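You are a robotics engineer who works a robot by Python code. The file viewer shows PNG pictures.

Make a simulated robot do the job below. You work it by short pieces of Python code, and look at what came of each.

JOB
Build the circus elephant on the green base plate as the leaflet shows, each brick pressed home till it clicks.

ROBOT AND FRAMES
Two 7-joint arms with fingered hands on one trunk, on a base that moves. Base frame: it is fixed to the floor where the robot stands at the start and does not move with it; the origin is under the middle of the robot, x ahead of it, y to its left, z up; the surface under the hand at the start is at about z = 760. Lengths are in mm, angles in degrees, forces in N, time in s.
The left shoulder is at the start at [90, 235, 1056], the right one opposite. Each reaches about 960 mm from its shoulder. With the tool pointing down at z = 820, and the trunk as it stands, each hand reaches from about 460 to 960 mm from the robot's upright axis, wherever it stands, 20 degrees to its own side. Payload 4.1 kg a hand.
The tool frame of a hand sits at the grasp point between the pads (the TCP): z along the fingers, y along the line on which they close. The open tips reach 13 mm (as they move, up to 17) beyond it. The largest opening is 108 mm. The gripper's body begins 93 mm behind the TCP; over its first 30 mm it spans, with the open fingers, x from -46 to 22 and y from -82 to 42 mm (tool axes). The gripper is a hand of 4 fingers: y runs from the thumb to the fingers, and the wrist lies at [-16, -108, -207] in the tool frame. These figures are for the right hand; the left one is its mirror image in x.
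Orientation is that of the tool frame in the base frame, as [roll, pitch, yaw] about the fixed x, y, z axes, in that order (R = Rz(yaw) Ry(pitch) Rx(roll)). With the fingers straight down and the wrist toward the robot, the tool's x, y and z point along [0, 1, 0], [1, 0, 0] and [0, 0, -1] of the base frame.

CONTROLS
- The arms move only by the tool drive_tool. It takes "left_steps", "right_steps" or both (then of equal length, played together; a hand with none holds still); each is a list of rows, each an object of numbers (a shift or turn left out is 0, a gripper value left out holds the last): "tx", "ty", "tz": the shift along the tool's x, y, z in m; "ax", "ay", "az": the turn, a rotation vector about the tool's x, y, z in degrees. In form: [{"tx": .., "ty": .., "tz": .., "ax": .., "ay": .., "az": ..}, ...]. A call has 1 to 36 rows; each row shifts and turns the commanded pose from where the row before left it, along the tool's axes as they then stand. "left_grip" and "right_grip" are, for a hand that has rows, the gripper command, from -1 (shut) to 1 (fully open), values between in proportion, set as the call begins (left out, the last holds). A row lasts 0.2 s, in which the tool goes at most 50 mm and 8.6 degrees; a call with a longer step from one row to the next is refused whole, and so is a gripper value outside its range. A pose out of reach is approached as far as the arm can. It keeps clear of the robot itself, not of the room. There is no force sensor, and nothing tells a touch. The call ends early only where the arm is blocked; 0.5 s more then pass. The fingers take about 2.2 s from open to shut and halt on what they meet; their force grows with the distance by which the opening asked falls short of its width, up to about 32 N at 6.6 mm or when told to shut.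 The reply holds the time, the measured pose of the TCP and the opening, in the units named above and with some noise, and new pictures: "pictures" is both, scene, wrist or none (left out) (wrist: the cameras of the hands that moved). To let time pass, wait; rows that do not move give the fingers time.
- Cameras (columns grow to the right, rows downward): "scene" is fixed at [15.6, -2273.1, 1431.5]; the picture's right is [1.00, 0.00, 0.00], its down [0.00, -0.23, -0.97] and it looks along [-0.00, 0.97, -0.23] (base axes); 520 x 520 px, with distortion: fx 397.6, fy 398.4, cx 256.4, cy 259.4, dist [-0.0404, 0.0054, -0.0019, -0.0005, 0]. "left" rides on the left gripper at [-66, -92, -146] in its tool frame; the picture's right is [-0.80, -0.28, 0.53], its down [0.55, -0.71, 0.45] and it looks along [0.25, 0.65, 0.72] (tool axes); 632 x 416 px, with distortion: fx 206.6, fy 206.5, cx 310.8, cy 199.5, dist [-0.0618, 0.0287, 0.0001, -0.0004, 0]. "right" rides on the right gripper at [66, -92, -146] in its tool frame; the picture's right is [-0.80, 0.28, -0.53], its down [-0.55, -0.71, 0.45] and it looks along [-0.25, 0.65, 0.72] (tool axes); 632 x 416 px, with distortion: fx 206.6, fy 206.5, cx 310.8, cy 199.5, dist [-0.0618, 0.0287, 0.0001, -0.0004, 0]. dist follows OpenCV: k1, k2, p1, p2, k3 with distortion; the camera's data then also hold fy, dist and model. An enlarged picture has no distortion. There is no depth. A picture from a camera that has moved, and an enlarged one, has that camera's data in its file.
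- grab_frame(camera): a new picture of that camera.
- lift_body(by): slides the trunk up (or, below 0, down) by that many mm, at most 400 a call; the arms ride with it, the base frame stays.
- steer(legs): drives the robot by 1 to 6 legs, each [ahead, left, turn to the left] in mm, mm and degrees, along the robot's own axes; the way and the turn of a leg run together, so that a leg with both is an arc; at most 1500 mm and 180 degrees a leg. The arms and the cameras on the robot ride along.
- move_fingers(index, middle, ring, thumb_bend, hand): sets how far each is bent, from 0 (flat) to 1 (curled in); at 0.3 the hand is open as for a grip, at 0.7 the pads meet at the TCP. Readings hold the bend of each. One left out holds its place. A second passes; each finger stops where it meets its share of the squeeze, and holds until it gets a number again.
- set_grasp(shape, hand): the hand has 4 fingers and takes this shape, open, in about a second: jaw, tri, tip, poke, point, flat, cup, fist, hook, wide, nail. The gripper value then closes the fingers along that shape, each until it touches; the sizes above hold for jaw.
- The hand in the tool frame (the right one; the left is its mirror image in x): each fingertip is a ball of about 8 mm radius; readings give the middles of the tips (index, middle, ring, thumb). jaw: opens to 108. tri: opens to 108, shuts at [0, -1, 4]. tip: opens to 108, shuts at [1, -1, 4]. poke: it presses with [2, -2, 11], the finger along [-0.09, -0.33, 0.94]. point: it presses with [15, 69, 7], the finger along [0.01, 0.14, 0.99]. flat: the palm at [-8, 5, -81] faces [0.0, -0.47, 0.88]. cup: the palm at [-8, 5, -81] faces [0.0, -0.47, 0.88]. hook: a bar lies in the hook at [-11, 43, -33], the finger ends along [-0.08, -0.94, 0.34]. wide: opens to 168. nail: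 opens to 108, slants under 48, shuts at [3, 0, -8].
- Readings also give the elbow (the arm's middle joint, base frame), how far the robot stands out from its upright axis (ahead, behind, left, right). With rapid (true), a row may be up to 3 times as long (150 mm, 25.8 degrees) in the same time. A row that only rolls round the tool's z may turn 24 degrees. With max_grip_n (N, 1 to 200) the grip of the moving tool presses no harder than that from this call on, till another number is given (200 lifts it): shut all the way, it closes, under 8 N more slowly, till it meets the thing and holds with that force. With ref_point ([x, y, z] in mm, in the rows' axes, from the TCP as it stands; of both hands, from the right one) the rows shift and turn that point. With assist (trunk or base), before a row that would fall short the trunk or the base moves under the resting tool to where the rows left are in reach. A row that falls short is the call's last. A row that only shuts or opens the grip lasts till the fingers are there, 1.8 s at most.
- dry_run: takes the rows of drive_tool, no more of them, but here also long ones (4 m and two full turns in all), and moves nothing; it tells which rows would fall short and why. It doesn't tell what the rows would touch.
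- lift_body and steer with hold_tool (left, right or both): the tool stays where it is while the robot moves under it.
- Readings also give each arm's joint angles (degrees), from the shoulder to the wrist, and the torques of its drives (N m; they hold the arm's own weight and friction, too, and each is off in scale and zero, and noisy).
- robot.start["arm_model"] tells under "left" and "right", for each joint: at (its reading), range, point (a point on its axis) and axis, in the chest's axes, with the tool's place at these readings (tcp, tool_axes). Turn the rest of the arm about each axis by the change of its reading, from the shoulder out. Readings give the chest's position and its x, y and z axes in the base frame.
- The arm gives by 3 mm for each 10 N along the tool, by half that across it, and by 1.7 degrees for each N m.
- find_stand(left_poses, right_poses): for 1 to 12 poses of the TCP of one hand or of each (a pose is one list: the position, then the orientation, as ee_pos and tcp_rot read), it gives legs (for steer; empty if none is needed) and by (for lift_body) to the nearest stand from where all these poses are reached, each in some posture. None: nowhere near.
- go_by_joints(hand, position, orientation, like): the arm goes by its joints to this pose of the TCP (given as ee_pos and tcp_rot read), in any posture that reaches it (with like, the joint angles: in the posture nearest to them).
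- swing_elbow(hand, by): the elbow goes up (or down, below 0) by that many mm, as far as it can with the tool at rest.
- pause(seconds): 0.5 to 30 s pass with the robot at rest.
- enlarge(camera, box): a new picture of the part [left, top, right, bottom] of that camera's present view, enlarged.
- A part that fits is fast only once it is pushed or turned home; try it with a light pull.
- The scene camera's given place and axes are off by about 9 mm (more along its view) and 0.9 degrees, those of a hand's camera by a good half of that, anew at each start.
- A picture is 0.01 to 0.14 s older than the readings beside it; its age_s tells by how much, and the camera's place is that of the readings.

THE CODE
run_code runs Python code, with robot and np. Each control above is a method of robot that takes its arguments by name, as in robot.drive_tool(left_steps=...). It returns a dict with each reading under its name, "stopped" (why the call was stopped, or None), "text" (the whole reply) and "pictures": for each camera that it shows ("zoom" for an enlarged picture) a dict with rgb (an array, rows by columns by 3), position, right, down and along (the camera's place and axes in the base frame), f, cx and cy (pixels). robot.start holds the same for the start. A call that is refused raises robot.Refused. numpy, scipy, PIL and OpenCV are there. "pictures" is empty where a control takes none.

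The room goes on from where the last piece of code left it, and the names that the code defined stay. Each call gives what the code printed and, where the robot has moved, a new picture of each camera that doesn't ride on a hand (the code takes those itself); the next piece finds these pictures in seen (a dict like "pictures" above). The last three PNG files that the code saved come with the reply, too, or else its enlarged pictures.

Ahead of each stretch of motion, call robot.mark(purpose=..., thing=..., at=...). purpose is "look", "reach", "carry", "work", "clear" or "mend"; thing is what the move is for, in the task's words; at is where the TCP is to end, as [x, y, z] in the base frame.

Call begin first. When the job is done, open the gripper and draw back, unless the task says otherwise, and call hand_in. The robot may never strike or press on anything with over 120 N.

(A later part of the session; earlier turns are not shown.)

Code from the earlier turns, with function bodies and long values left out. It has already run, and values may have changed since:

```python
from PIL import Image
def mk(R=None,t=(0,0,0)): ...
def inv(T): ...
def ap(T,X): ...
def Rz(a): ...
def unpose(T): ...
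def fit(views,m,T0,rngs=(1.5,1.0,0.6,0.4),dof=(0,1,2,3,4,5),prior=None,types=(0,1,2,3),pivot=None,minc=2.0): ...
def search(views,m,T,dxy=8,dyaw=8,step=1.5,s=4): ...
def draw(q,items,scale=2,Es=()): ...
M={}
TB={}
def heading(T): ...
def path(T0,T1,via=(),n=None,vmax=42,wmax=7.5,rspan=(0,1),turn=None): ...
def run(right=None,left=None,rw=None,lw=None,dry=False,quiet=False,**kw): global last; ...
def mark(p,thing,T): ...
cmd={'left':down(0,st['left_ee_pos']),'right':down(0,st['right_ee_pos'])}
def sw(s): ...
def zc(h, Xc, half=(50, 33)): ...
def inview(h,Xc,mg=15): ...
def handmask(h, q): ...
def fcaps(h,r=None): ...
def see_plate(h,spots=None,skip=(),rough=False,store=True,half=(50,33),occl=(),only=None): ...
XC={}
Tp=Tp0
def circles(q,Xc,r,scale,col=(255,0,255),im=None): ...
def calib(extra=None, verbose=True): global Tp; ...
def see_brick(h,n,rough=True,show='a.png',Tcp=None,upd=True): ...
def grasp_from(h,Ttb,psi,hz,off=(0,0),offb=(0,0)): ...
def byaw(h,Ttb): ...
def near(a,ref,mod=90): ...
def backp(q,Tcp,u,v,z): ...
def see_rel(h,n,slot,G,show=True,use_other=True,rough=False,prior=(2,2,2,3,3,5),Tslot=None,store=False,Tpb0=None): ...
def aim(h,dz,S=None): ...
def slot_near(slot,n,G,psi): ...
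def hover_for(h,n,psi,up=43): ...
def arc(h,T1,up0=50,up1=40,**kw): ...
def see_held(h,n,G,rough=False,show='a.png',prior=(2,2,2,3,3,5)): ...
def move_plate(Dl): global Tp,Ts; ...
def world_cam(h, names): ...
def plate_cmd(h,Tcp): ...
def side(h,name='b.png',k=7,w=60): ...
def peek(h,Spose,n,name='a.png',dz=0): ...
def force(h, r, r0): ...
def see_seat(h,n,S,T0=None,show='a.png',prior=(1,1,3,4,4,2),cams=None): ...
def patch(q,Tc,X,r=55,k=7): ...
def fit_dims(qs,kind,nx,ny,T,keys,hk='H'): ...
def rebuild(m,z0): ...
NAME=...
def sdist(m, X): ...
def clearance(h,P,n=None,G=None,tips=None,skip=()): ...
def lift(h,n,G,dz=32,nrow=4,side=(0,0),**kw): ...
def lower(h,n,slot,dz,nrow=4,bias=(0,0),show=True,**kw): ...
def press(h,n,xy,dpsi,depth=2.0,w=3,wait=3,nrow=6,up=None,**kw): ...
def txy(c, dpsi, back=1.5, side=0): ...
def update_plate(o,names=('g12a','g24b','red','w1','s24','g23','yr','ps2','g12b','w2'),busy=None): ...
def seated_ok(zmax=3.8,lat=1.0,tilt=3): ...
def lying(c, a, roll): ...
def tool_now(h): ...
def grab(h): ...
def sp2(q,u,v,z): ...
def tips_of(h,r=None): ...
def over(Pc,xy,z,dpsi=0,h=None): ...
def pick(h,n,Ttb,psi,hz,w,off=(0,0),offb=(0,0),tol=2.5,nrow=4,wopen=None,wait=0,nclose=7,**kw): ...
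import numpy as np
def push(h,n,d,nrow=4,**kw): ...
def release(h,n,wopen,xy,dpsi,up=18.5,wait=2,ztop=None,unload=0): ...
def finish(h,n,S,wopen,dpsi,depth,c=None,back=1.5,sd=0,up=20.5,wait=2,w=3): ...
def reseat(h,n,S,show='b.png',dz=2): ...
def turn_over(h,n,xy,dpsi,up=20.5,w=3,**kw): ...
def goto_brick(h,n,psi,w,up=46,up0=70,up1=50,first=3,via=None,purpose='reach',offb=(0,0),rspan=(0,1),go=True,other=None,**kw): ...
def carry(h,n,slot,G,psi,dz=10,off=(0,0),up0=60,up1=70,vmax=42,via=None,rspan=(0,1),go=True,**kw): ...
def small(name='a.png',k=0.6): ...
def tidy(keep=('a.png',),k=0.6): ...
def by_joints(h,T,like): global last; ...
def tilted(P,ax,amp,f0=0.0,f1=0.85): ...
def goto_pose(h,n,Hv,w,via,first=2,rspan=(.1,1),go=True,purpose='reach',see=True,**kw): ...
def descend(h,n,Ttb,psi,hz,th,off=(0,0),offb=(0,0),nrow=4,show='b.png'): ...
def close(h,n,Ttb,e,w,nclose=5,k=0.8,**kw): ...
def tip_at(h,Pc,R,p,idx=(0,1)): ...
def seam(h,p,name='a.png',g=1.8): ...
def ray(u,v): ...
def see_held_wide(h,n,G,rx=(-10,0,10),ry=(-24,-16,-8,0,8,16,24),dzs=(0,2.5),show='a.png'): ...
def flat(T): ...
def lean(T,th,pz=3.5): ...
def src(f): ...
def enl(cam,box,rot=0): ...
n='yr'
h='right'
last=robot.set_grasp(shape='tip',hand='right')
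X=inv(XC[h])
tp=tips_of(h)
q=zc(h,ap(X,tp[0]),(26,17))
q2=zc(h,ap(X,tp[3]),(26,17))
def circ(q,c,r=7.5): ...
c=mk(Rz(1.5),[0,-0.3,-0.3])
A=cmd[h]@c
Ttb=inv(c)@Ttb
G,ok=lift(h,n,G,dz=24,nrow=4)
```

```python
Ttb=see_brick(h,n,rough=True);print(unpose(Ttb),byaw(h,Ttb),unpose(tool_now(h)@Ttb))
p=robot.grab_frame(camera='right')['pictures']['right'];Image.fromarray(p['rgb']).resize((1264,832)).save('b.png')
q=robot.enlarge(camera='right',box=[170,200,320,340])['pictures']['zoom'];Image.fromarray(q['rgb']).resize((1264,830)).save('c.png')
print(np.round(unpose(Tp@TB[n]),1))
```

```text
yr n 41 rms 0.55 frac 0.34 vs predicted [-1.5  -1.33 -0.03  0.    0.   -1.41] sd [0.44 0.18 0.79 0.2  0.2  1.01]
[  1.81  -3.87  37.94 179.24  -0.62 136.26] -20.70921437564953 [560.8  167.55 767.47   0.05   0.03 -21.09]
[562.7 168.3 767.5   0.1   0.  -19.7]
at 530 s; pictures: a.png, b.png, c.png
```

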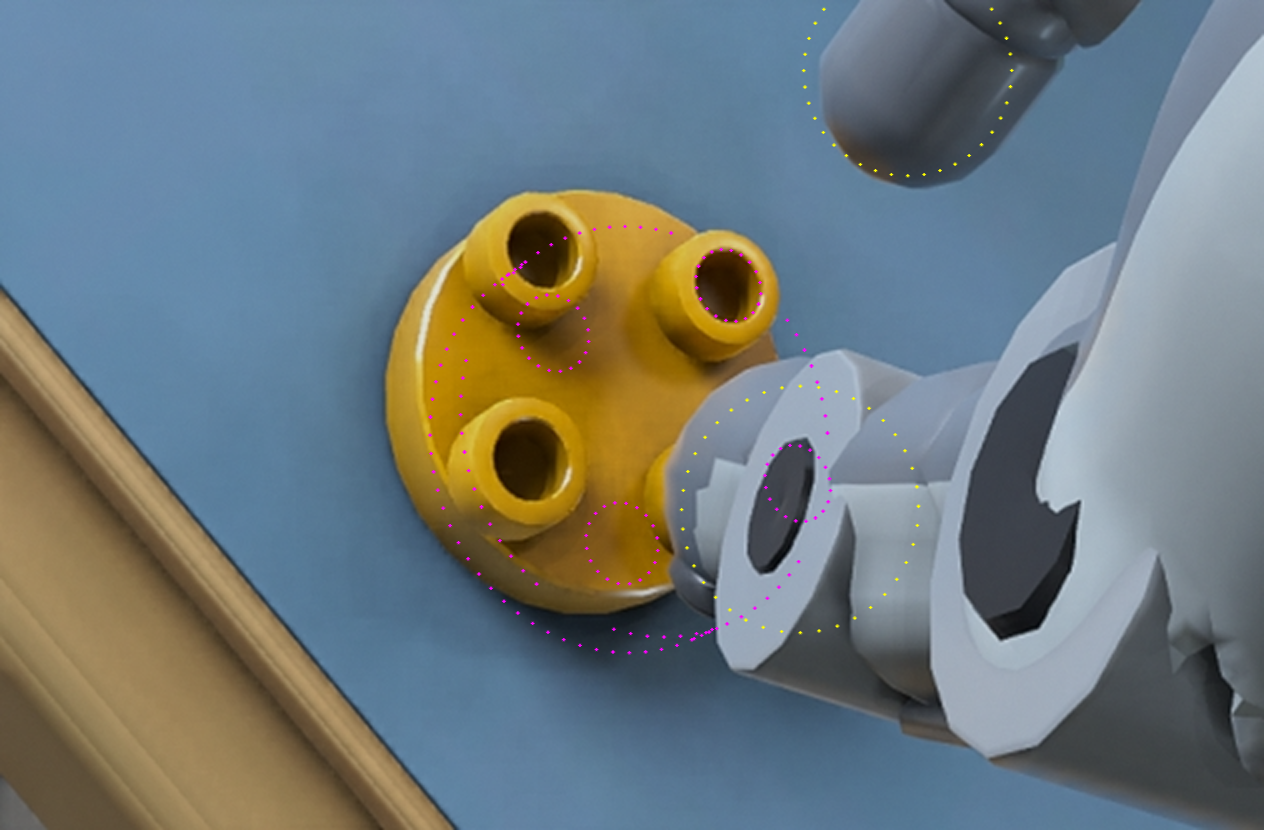

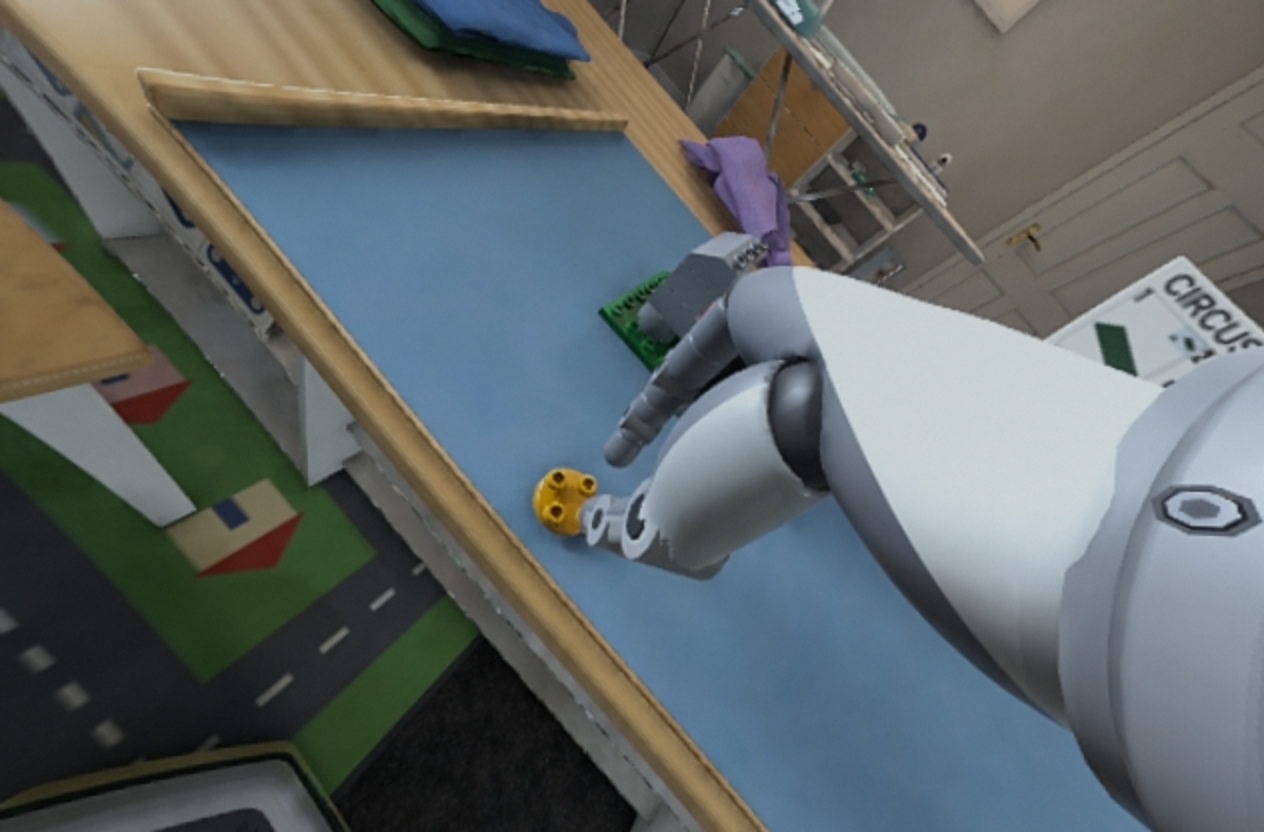

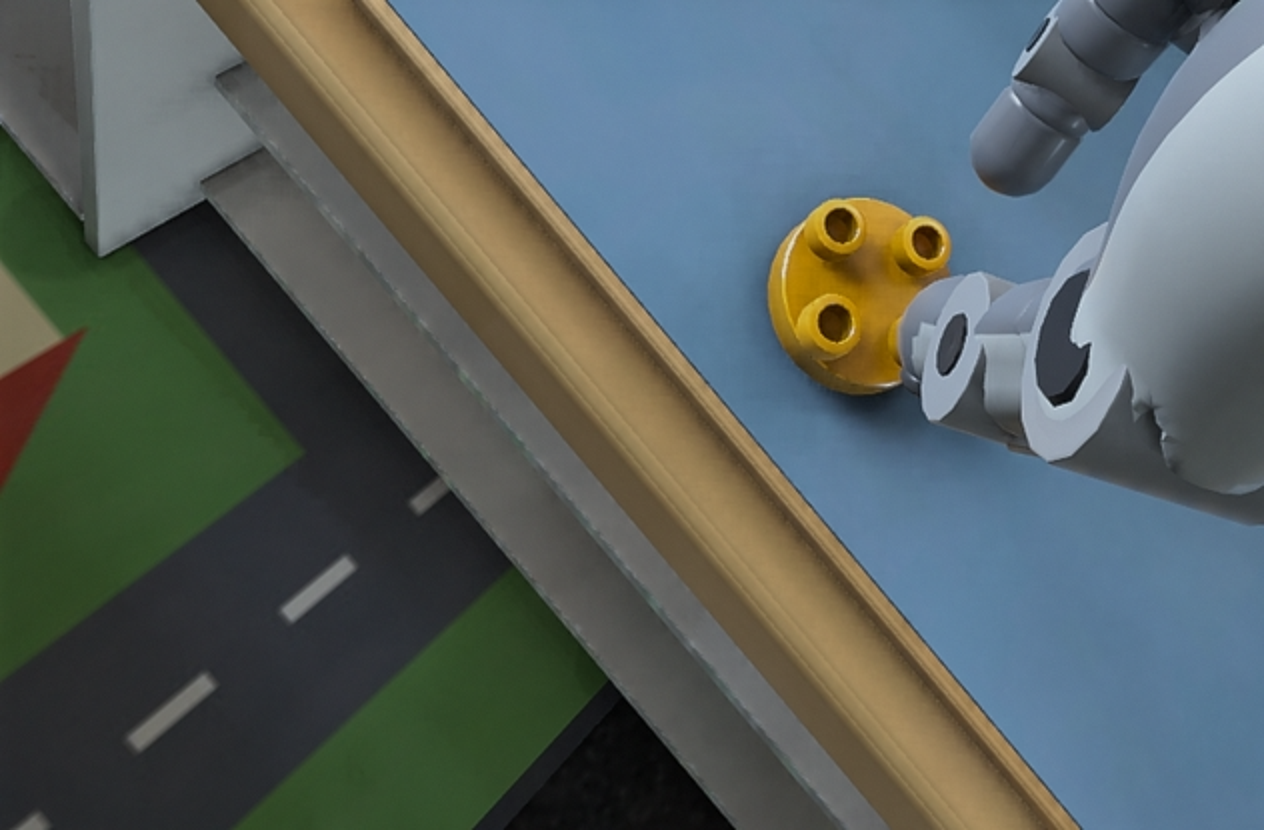

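```python
grab(h);m=M[n];Tc0=inv(tool_now(h)@XC[h])@Tp@TB[n]
vs=[dict(q=handmask(h,zc(h,ap(Tc0,[0,0,4]))),Tc=np.eye(4),caps=fcaps(h))];c=[]
for a in range(-45,45,9): c.append(search(vs,m,Tc0@mk(Rz(a)),7,15,5,3))
c.sort(key=lambda x:-x[1]);T,inf=fit(vs,m,c[0][0],(2,1.5,1,.6,.4),prior=(3,3,.5,.3,.3,6));print(inf['n'],inf['frac'])
TB[n]=flat(inv(Tp)@tool_now(h)@XC[h]@T)
Ttb=see_brick(h,n);print(unpose(Ttb),byaw(h,Ttb),np.round(unpose(Tp@TB[n]),1));tidy(('a.png',),0.6)
```

```text
127 0.9921875
yr n 126 rms 0.35 frac 0.98 vs predicted [ 0.12  0.13 -0.4  -0.03  0.01 -0.02] sd [0.23 0.2  0.55 0.19 0.19 0.43]
[  6.08  -2.7   38.33 179.03  -0.27 159.64] -44.082666900842796 [559.9 171.9 767.5   0.    0.  -44.4]
at 530 s; pictures: a.png
```

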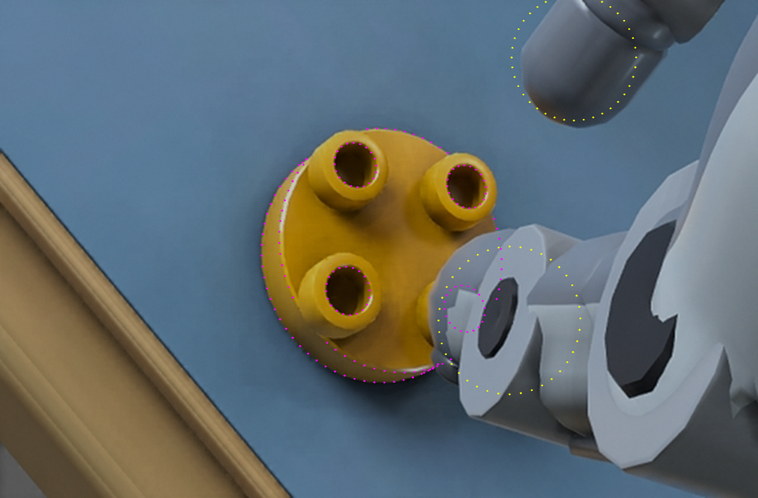

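```python
psi=near(byaw(h,Ttb),45,90)-1.0
Hn=lean(grasp_from(h,Ttb,psi,9.0,off=(0,0)),-1.2);print(np.round(unpose(Hn),1),unpose(inv(Hn)@cmd[h]@Ttb))
p0=cmd[h][:3,3];Mid=Hn.copy();Mid[2,3]=p0[2]-6
P=path(cmd[h],Mid,n=6)+path(Mid,Hn,n=4);t=run(right=P,dry=True).split('\n')[0];print(t)
if t.startswith('every'):
    mark('mend',NAME[n],Hn)
    last=robot.set_grasp(shape='nail',hand='right')
    run(right=P,rw=42,max_grip_n=30)
    Ttb=see_brick(h,n,show='a.png');print(unpose(Ttb),last['right_fingertips'],last['right_bend'])
    print('tips in brick',ap(inv(Ttb),tips_of(h))[[0,3]].round(1).tolist())
```

```text
[561.2 170.1 777.5 178.8   0.  134.9] [  2.1    0.48   9.01 178.77   0.03 179.  ]
every row is in reach
t=532.8 right at [560.4 169.9 776.6] psi 44.5 off(base) [-0.77 -0.25 -0.93] rot(tool) [ 0.   -0.21  0.41] w 42.3
yr n 135 rms 0.44 frac 0.94 vs predicted [-0.5  -0.01 -0.26 -0.02  0.02  0.02] sd [0.17 0.28 0.43 0.19 0.19 0.34]
[  2.34   1.37   8.59 178.91  -0.22 178.9 ] [[0.7, 28.5, -7.9], [-9.6, -3.8, -50.6], [-27.4, -7.5, -59.0], [-1.2, -28.8, -9.5]] [0.61, 0.93, 0.95, 0.3]
tips in brick [[0.0, 27.4, 17.0], [0.8, -29.9, 17.5]]
at 533 s; pictures: scene, a.png
```

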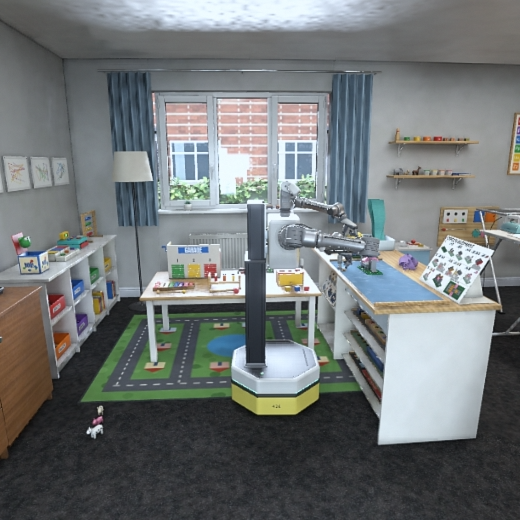

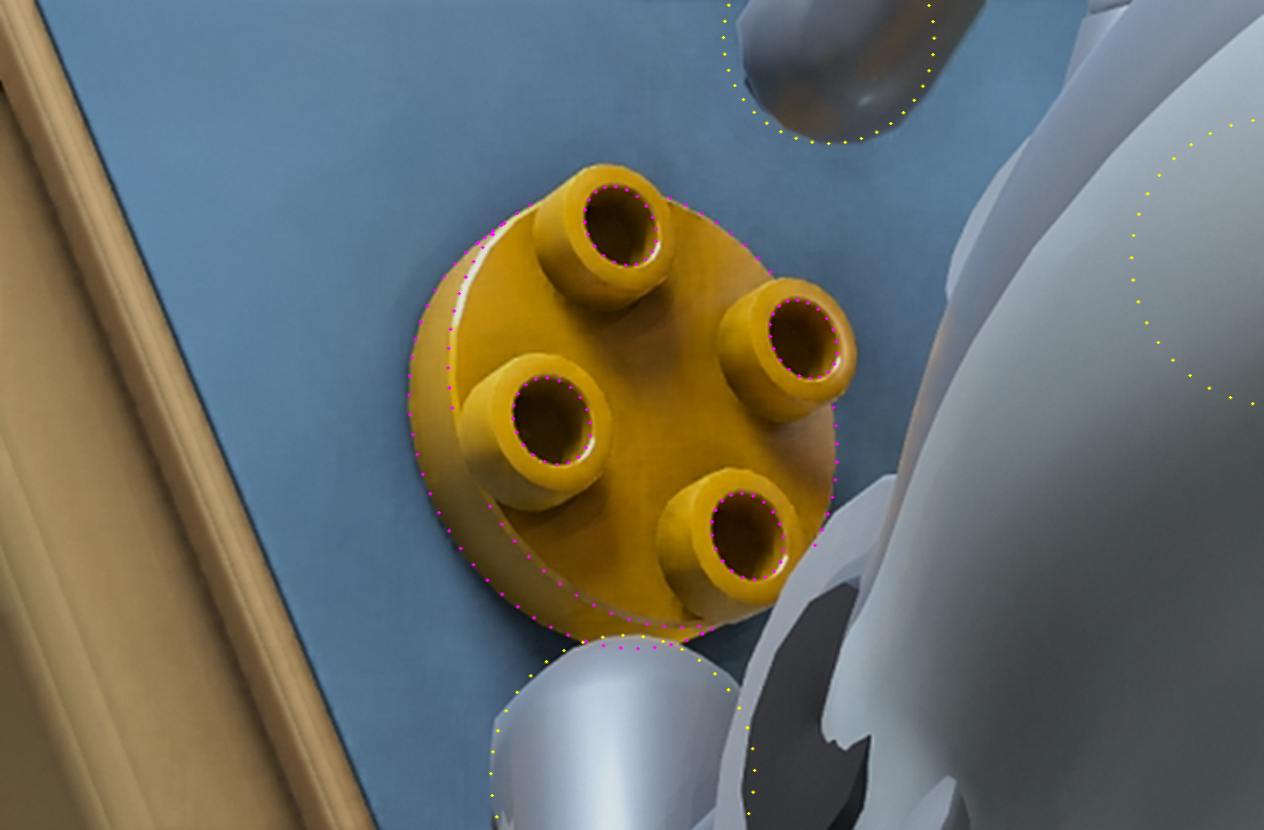

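```python
r0=last
Gp=lean(grasp_from(h,Ttb,psi+0.4,-1.2,off=(0,0)),-1.2);w0=inv(Gp)@cmd[h]@Ttb;print(unpose(w0))
Gp=Gp@mk(t=[w0[0,3]-2.3,w0[1,3]-0.3,0]);want=inv(Gp)@cmd[h]@Ttb;print(unpose(want))
mark('reach',NAME[n],Gp);run(right=path(cmd[h],Gp,n=3));print('F',force(h,last,r0))
Ttb=see_brick(h,n,show='a.png');print(unpose(Ttb),last['right_fingertips'],last['right_bend'])
print('tips in brick',ap(inv(Ttb),tips_of(h))[[0,3]].round(1).tolist());tidy(('a.png',),0.8)
```

```text
[  2.1    0.7   -1.19 178.91  -0.21 179.3 ]
[  2.3    0.3   -1.19 178.91  -0.21 179.3 ]
t=533.8 right at [561.8 169.6 768.3] psi 45.0 off(base) [-0.26 -1.48  0.53] rot(tool) [ 0.1  -0.11  0.32] w 42.7
F [-0.25  0.61 -2.84]
yr n 122 rms 0.47 frac 0.95 vs predicted [ 0.4  -0.6  -0.1  -0.03  0.01  0.05] sd [0.18 0.32 0.46 0.19 0.19 0.36]
[  2.45  -0.2    0.25 178.92  -0.11 179.41] [[0.7, 28.5, -7.9], [-9.6, -3.8, -50.6], [-27.4, -7.5, -59.0], [-1.2, -28.8, -9.5]] [0.61, 0.93, 0.95, 0.3]
tips in brick [[-0.1, 29.1, 8.7], [1.2, -28.2, 9.2]]
at 534 s; pictures: scene, a.png
```

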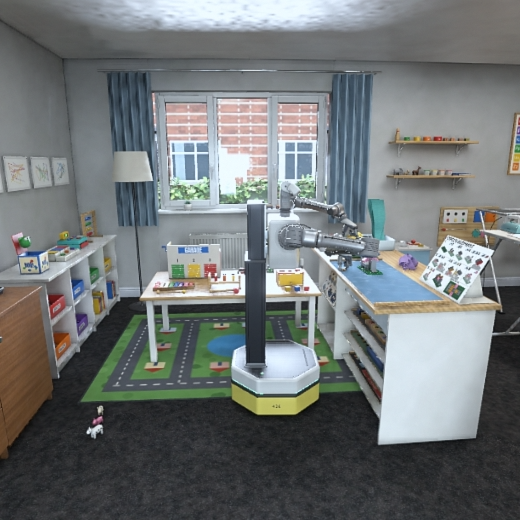

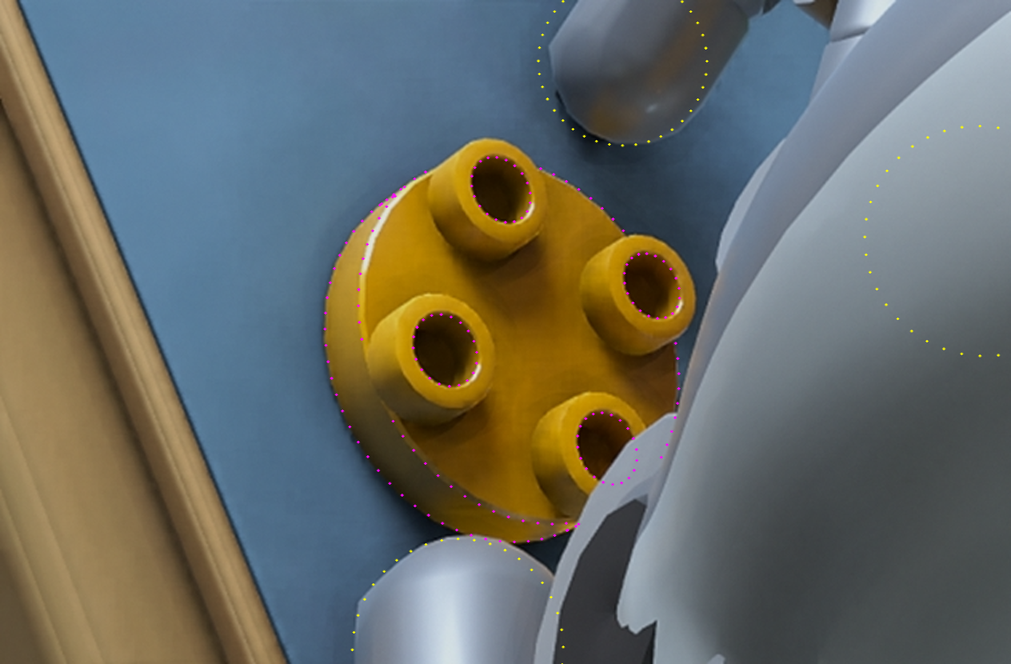

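```python
run(right=[cmd[h]],rw=0,max_grip_n=5);print(last['right_fingertips'],last['right_bend'])
G,inf=see_held(h,n,Ttb,rough=True,prior=(4,4,1.5,5,5,8))
print('tips in brick',ap(inv(G),tips_of(h))[[0,3]].round(1).tolist());tidy(('a.png',),0.8)
```

```text
t=534.5 right at [562.1 169.8 768. ] psi 45.0 off(base) [ 0.04 -1.28  0.23] rot(tool) [ 0.1  -0.21  0.31] w 32.5
[[2.4, 23.1, -8.4], [-9.6, -3.8, -50.6], [-27.4, -7.5, -59.0], [0.5, -24.2, -9.0]] [0.67, 0.93, 0.95, 0.31]
yr in tool [  2.64   0.03   0.03 178.71  -0.14 179.56] n 97 frac 0.88 slip [-0.18  0.22  0.23 -0.21  0.03 -0.15]
tips in brick [[-1.7, 23.5, 9.0], [-0.2, -23.8, 8.5]]
at 535 s; pictures: scene, a.png
```

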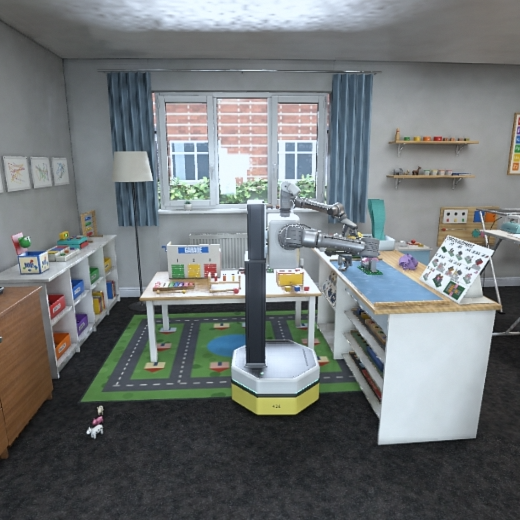

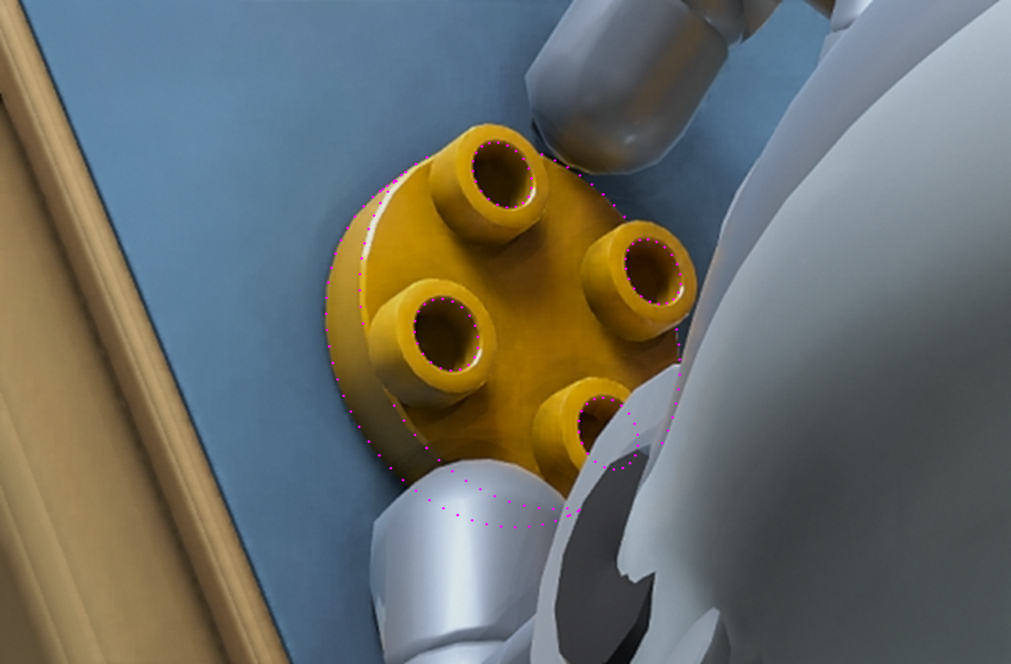

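```python
A=mk(t=[0,0,24])@cmd[h];mark('carry',NAME[n],A)
run(right=[mk(t=[0,0,8*k])@cmd[h] for k in (1,2,3)]);print(last['right_fingertips'],last['right_bend'])
G2,inf=see_held_wide(h,n,G)
print('tips in brick',ap(inv(G2),tips_of(h))[[0,3]].round(1).tolist());tidy(('a.png',),0.8)
```

```text
t=535.6 right at [561.5 171.3 791.9] psi 45.0 off(base) [-0.56  0.22  0.13] rot(tool) [ 0.1  -0.21  0.31] w 16.5
[[1.7, 16.2, -8.1], [-8.7, -5.3, -51.4], [-27.0, -8.4, -60.3], [0.7, -16.1, -9.4]] [0.71, 0.93, 0.95, 0.3]
yr in tool [   4.13    2.      2.45 -179.8    19.26 -167.81] n 24 frac 0.30 sd [0.26 0.9  1.7  3.29 2.78 2.65]
tips in brick [[0.8, 14.6, 10.8], [8.6, -16.8, 9.6]]
at 536 s; pictures: scene, a.png
```

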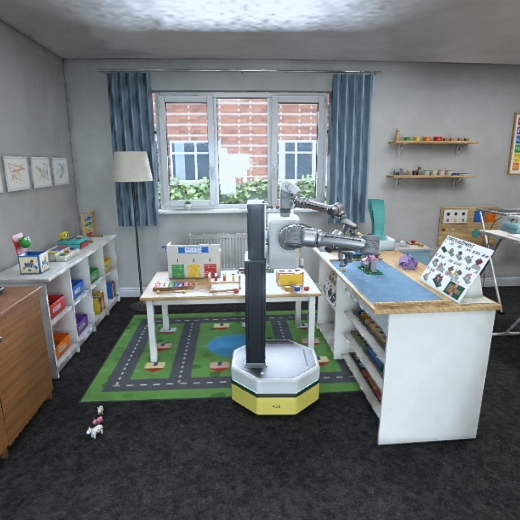

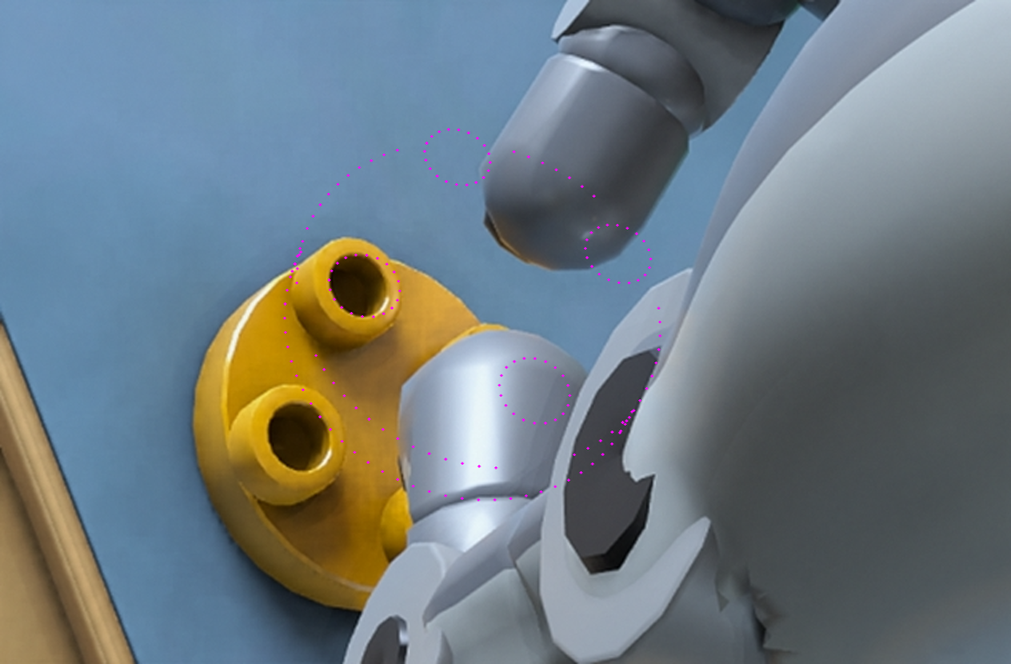

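```python
grab(h);grab('left');print(last['right_fingertips'],last['right_width'])
Tt=tool_now(h);o='left';Xo=inv(tool_now(o)@XC[o])@Tt
c=ap(Xo,[2,0,-5]);print(c,inview(o,c))
q2=zc(o,c,(26,17));q=zc(h,ap(inv(XC[h]),tips_of(h)[0]+[0,-3,4]),(20,13))
Image.fromarray(np.vstack([np.clip(x['rgb'].astype(float)*g_,0,255).astype(np.uint8) for x,g_ in ((q,1.6),(q2,1.3))])).resize((1264,1660)).save('a.png')
Ttb=see_brick(h,n,show=None);print(unpose(tool_now(h)@Ttb))
```

```text
[[1.7, 16.2, -8.1], [-8.7, -5.3, -51.4], [-27.0, -8.4, -60.3], [0.7, -16.1, -9.4]] 16.5
[256.29 -79.96 235.88] True
yr n 102 rms 0.39 frac 0.94 vs predicted [-0.74 -0.37  0.39 -0.02  0.01 -0.43] sd [0.17 0.34 0.61 0.19 0.19 0.57]
[559.09 172.15 767.9    0.02   0.06 -44.88]
at 536 s; pictures: a.png
```

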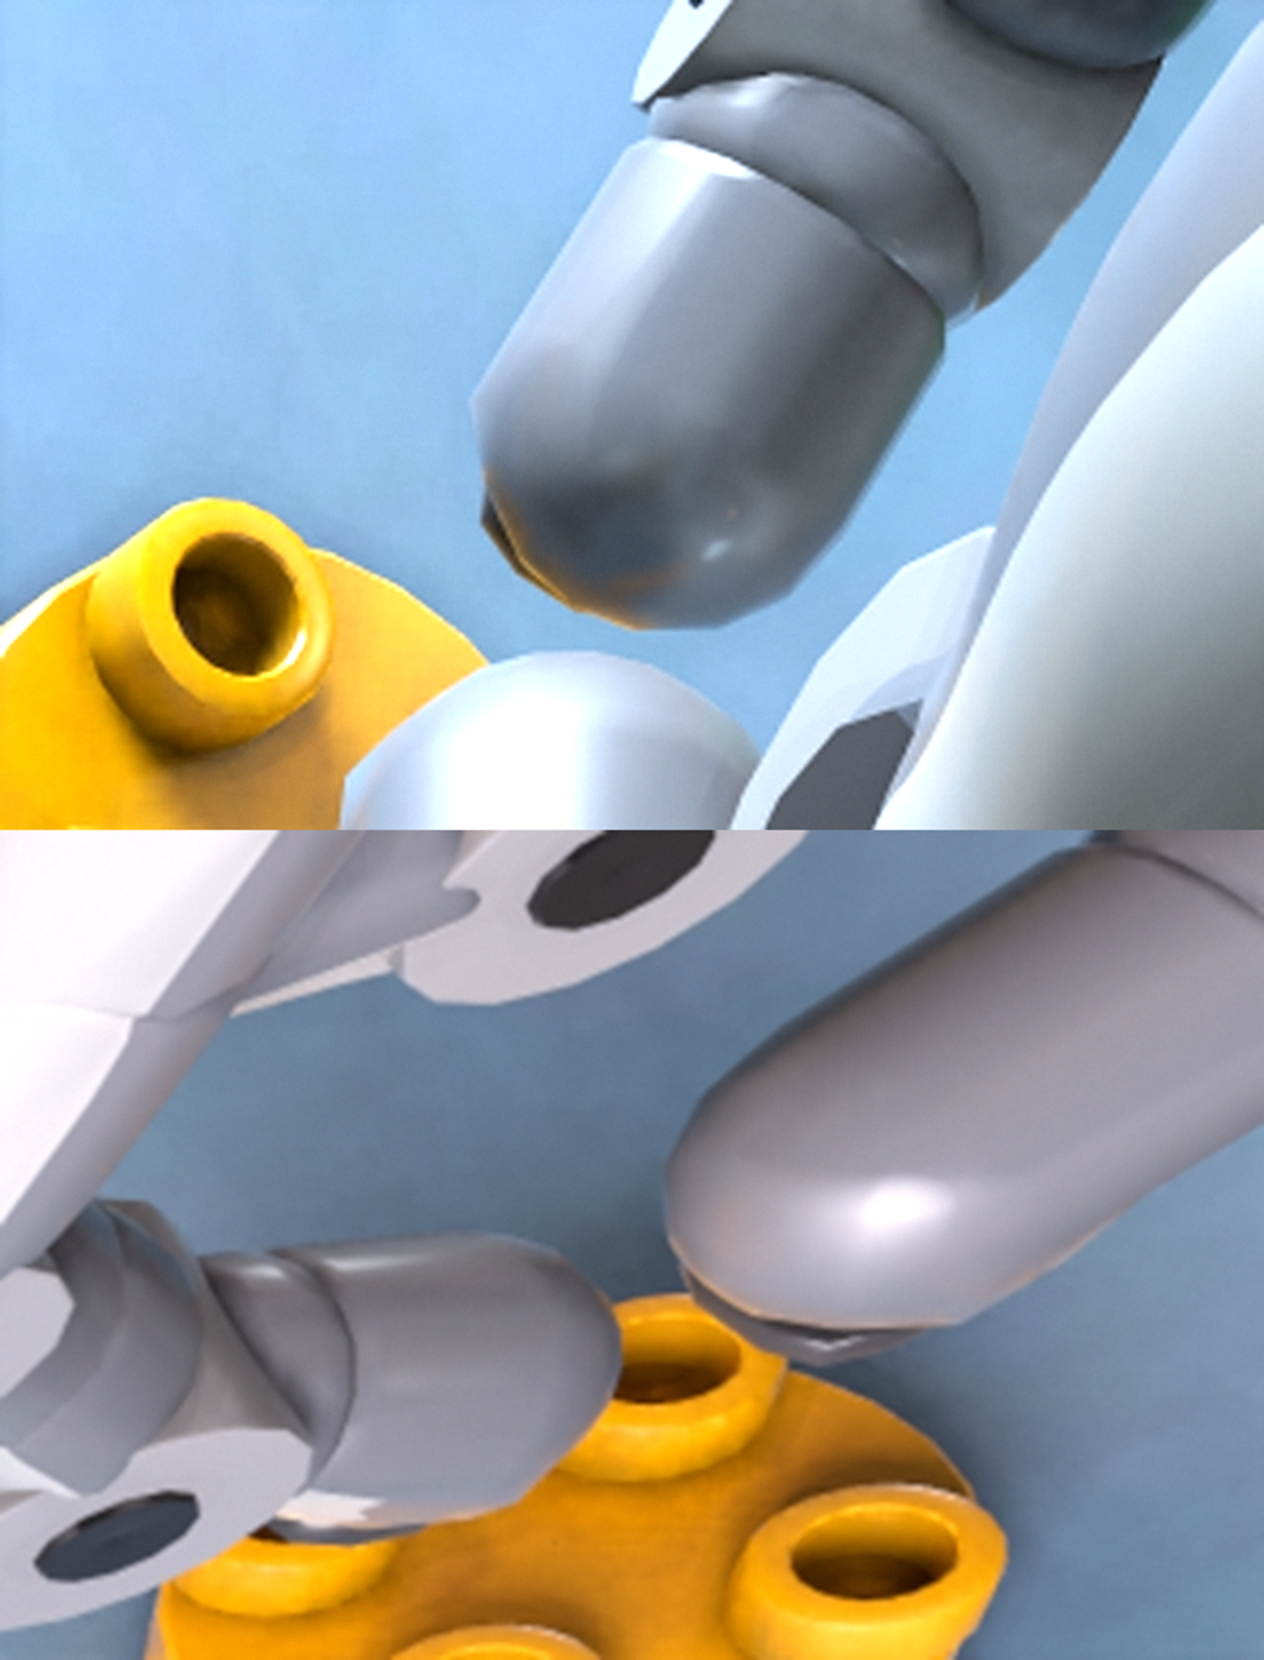

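```python
psi=near(byaw(h,Ttb),45,90)-0.8
Gp=lean(grasp_from(h,Ttb,psi,1.6,off=(0,0)),-1.4);w0=inv(Gp)@cmd[h]@Ttb
Gp=Gp@mk(t=[w0[0,3]-3.0,w0[1,3]-0.0,0]);want=inv(Gp)@cmd[h]@Ttb;print(unpose(want))
mark('mend',NAME[n],Gp);run(right=[cmd[h]]+path(cmd[h],Gp,n=5),rw=38,max_grip_n=30)
Ttb=see_brick(h,n,show='a.png');print(unpose(Ttb),last['right_fingertips'],last['right_bend'])
print('tips in brick',ap(inv(Ttb),tips_of(h))[[0,3]].round(1).tolist());tidy(('a.png',),0.8)
```

```text
[  3.    -0.     1.62 178.73  -0.19 179.2 ]
t=538.7 right at [561.8 171.3 768.8] psi 44.5 off(base) [ 0.26  0.58 -1.14] rot(tool) [ 0.3  -0.    0.16] w 37.7
yr n 116 rms 0.45 frac 0.92 vs predicted [-1.32 -0.02 -0.24 -0.03  0.01 -0.09] sd [0.18 0.32 0.46 0.19 0.19 0.36]
[  2.93  -0.43   1.54 178.87  -0.04 178.98] [[1.5, 27.3, -7.7], [-9.9, -3.9, -50.9], [-27.0, -8.4, -60.3], [-1.2, -26.7, -9.1]] [0.62, 0.93, 0.95, 0.28]
tips in brick [[-0.2, 28.2, 9.8], [1.6, -25.9, 10.1]]
at 539 s; pictures: scene, a.png
```

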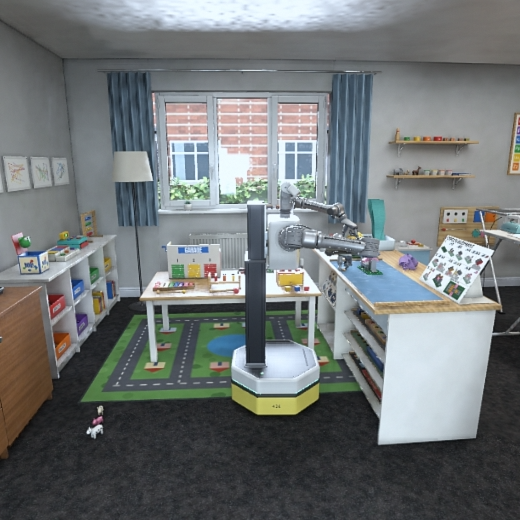

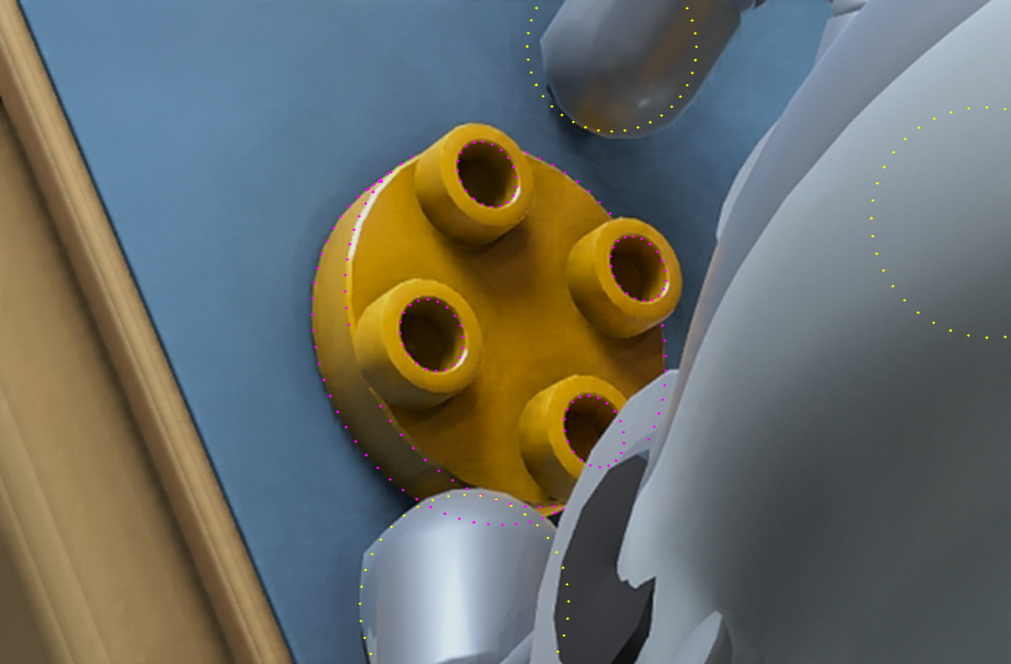

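```python
A=mk(t=[0,0,3.5])@cmd[h];mark('mend',NAME[n],A)
run(right=[cmd[h]]+[mk(t=[0,0,.5*k])@cmd[h] for k in range(1,8)],rw=0,max_grip_n=5);print(last['right_fingertips'],last['right_bend'])
G,inf=see_held(h,n,Ttb@mk(t=[0,0,-2]),rough=True,prior=(4,4,2.5,5,5,8))
print('tips in brick',ap(inv(G),tips_of(h))[[0,3]].round(1).tolist(),'brick in base',unpose(tool_now(h)@G));tidy(('a.png',),0.8)
```

```text
t=541.4 right at [561.6 170.1 772.6] psi 44.5 off(base) [ 0.06 -0.62 -0.84] rot(tool) [ 0.3  -0.    0.16] w 23.8
[[2.1, 19.3, -9.0], [-9.0, -3.5, -62.2], [-26.9, -5.0, -69.7], [-0.7, -20.0, -8.8]] [0.7, 1.0, 1.0, 0.3]
yr in tool [  2.97   0.82   3.66 177.92   4.62 179.78] n 86 frac 0.88 slip [-0.02  1.29 -0.1  -0.98 -4.63 -0.93]
tips in brick [[-0.1, 18.6, 13.4], [2.5, -20.7, 11.6]] brick in base [559.5  172.93 768.35  -0.97  -4.57 -45.36]
at 541 s; pictures: scene, a.png
```

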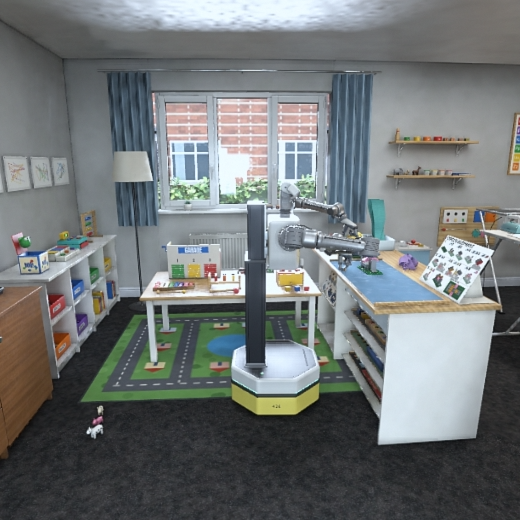

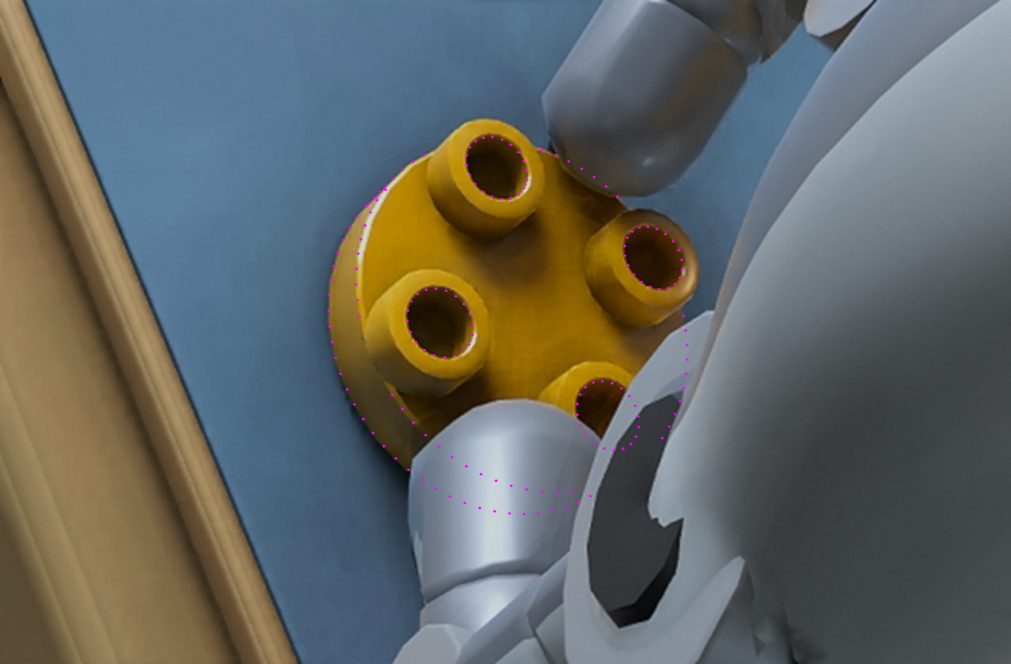

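```python
zs=[1,2.2,4,7,11,15];A=mk(t=[0,0,zs[-1]])@cmd[h];mark('carry',NAME[n],A)
run(right=[mk(t=[0,0,z])@cmd[h] for z in zs]);print(last['right_fingertips'],last['right_bend'])
G2,inf=see_held_wide(h,n,G,rx=(-6,0,6),dzs=(0,1))
print('tips in brick',ap(inv(G2),tips_of(h))[[0,3]].round(1).tolist(),'brick in base',unpose(tool_now(h)@G2));tidy(('a.png',),0.8)
```

```text
t=543.0 right at [560.8 171.3 788.7] psi 44.5 off(base) [-0.74  0.58  0.26] rot(tool) [ 0.3  -0.    0.16] w 22.5
[[2.0, 18.6, -7.1], [-9.0, -3.5, -62.2], [-26.9, -5.0, -69.7], [-0.7, -20.0, -8.8]] [0.7, 1.0, 1.0, 0.3]
yr in tool [  2.89   0.75   4.3  177.03   6.93 179.1 ] n 83 frac 0.88 sd [0.22 0.5  0.91 1.04 0.69 0.49]
tips in brick [[0.5, 17.8, 12.4], [2.7, -20.8, 11.8]] brick in base [558.87 173.33 783.4   -1.85  -6.92 -44.72]
at 543 s; pictures: scene, a.png
```

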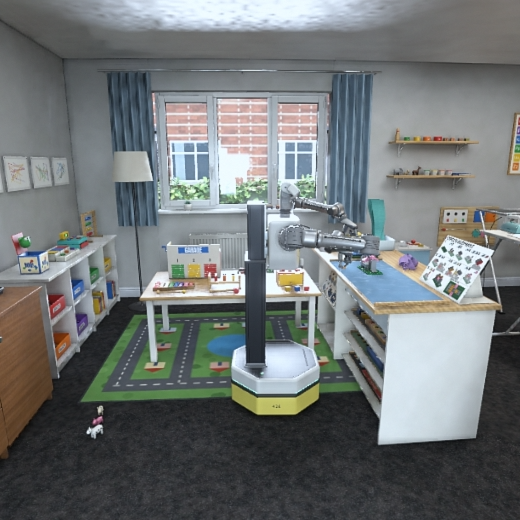

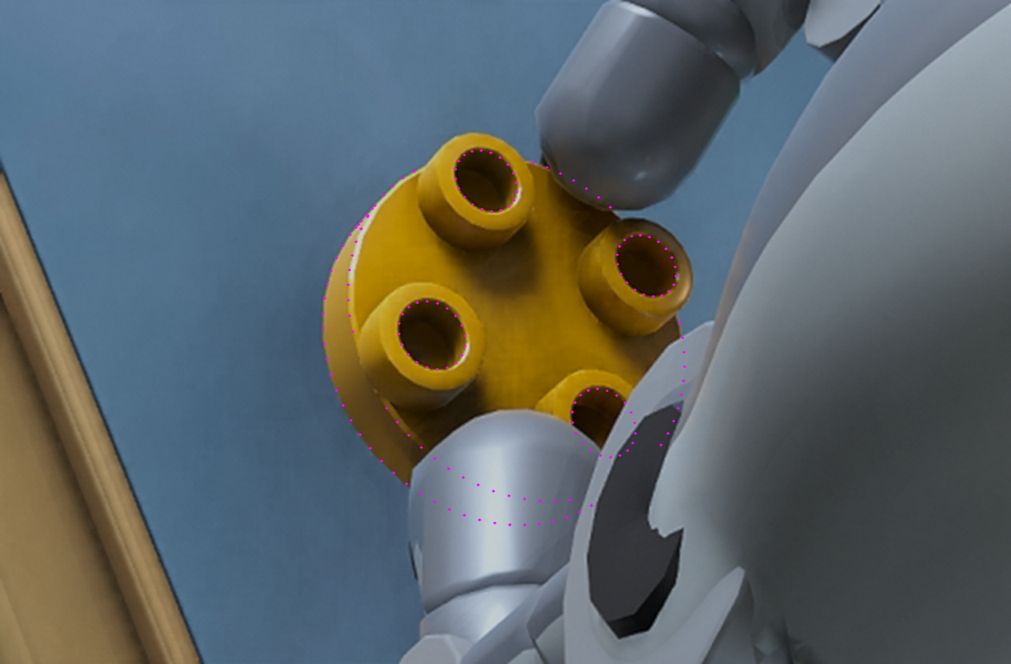

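```python
G=G2;p0=cmd[h][:3,3];Sx=slot_near('top',n,G,6.4);p1=(Tp@mk(t=[0,0,11])@Sx@inv(G))[:3,3];print(p1,unpose(Sx))
via=[p0+[10,-2,75],p1+[-75,15,50],p1+[0,0,30]]
S,ok=carry(h,n,'top',G,6.4,dz=10.5,off=(0,0),via=via,rspan=(0.05,.95),vmax=24)
if ok:
    print(last['right_elbow'],last['right_joint angles'])
    G2,inf=see_held_wide(h,n,G,rx=(-6,0,6),ry=(-12,-6,0,6,12),dzs=(0,1),show=None)
    r=see_rel(h,n,'top',G2,rough=True,Tslot=S)
```

```text
[728.14 129.88 884.13] [ 32.    0.  101.8   0.    0.    0. ]
13 psi 5.5 every row is in reach
clearance on the way - - - - - - - - - - - pr:15 pr:7
t=546.1 right at [728.8 129.2 883.9] psi 5.1 off(base) [-0.64 -0.68 -0.23] rot(tool) [ 0.03 -0.15  0.46] w 22.0
[[2.0, 18.6, -7.1], [-9.0, -3.5, -62.2], [-26.9, -5.0, -69.7], [-0.7, -20.0, -8.8]]
[592.7, -257.4, 1069.8] [88.6, 25.3, -78.2, 109.1, 48.7, -84.5, 101.9]
yr in tool [  3.03   0.52   4.29 176.57   7.24 178.75] n 88 frac 0.93 sd [0.19 0.58 0.81 1.01 0.64 0.46]
plate n 1971 frac 0.90 shift [ 0.02 -0.42 -0.05 -0.04  0.06 -0.05]  | other: plate n 919 frac 0.91
 own view: err [ 2.76 -0.21  9.91 -0.41 -0.46 -0.09] n 86 frac 0.91 sd [0.17 0.54 0.74 0.94 0.64 0.46]
 both    : err [ 2.85  0.28  9.33  0.09 -0.18  0.02] n 154 frac 0.76 sd [0.08 0.13 0.16 0.62 0.52 0.42]
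 slip in hand [ 0.1   0.52 -0.62  0.53  0.29  0.11]
at 546 s; pictures: scene, a.png
```

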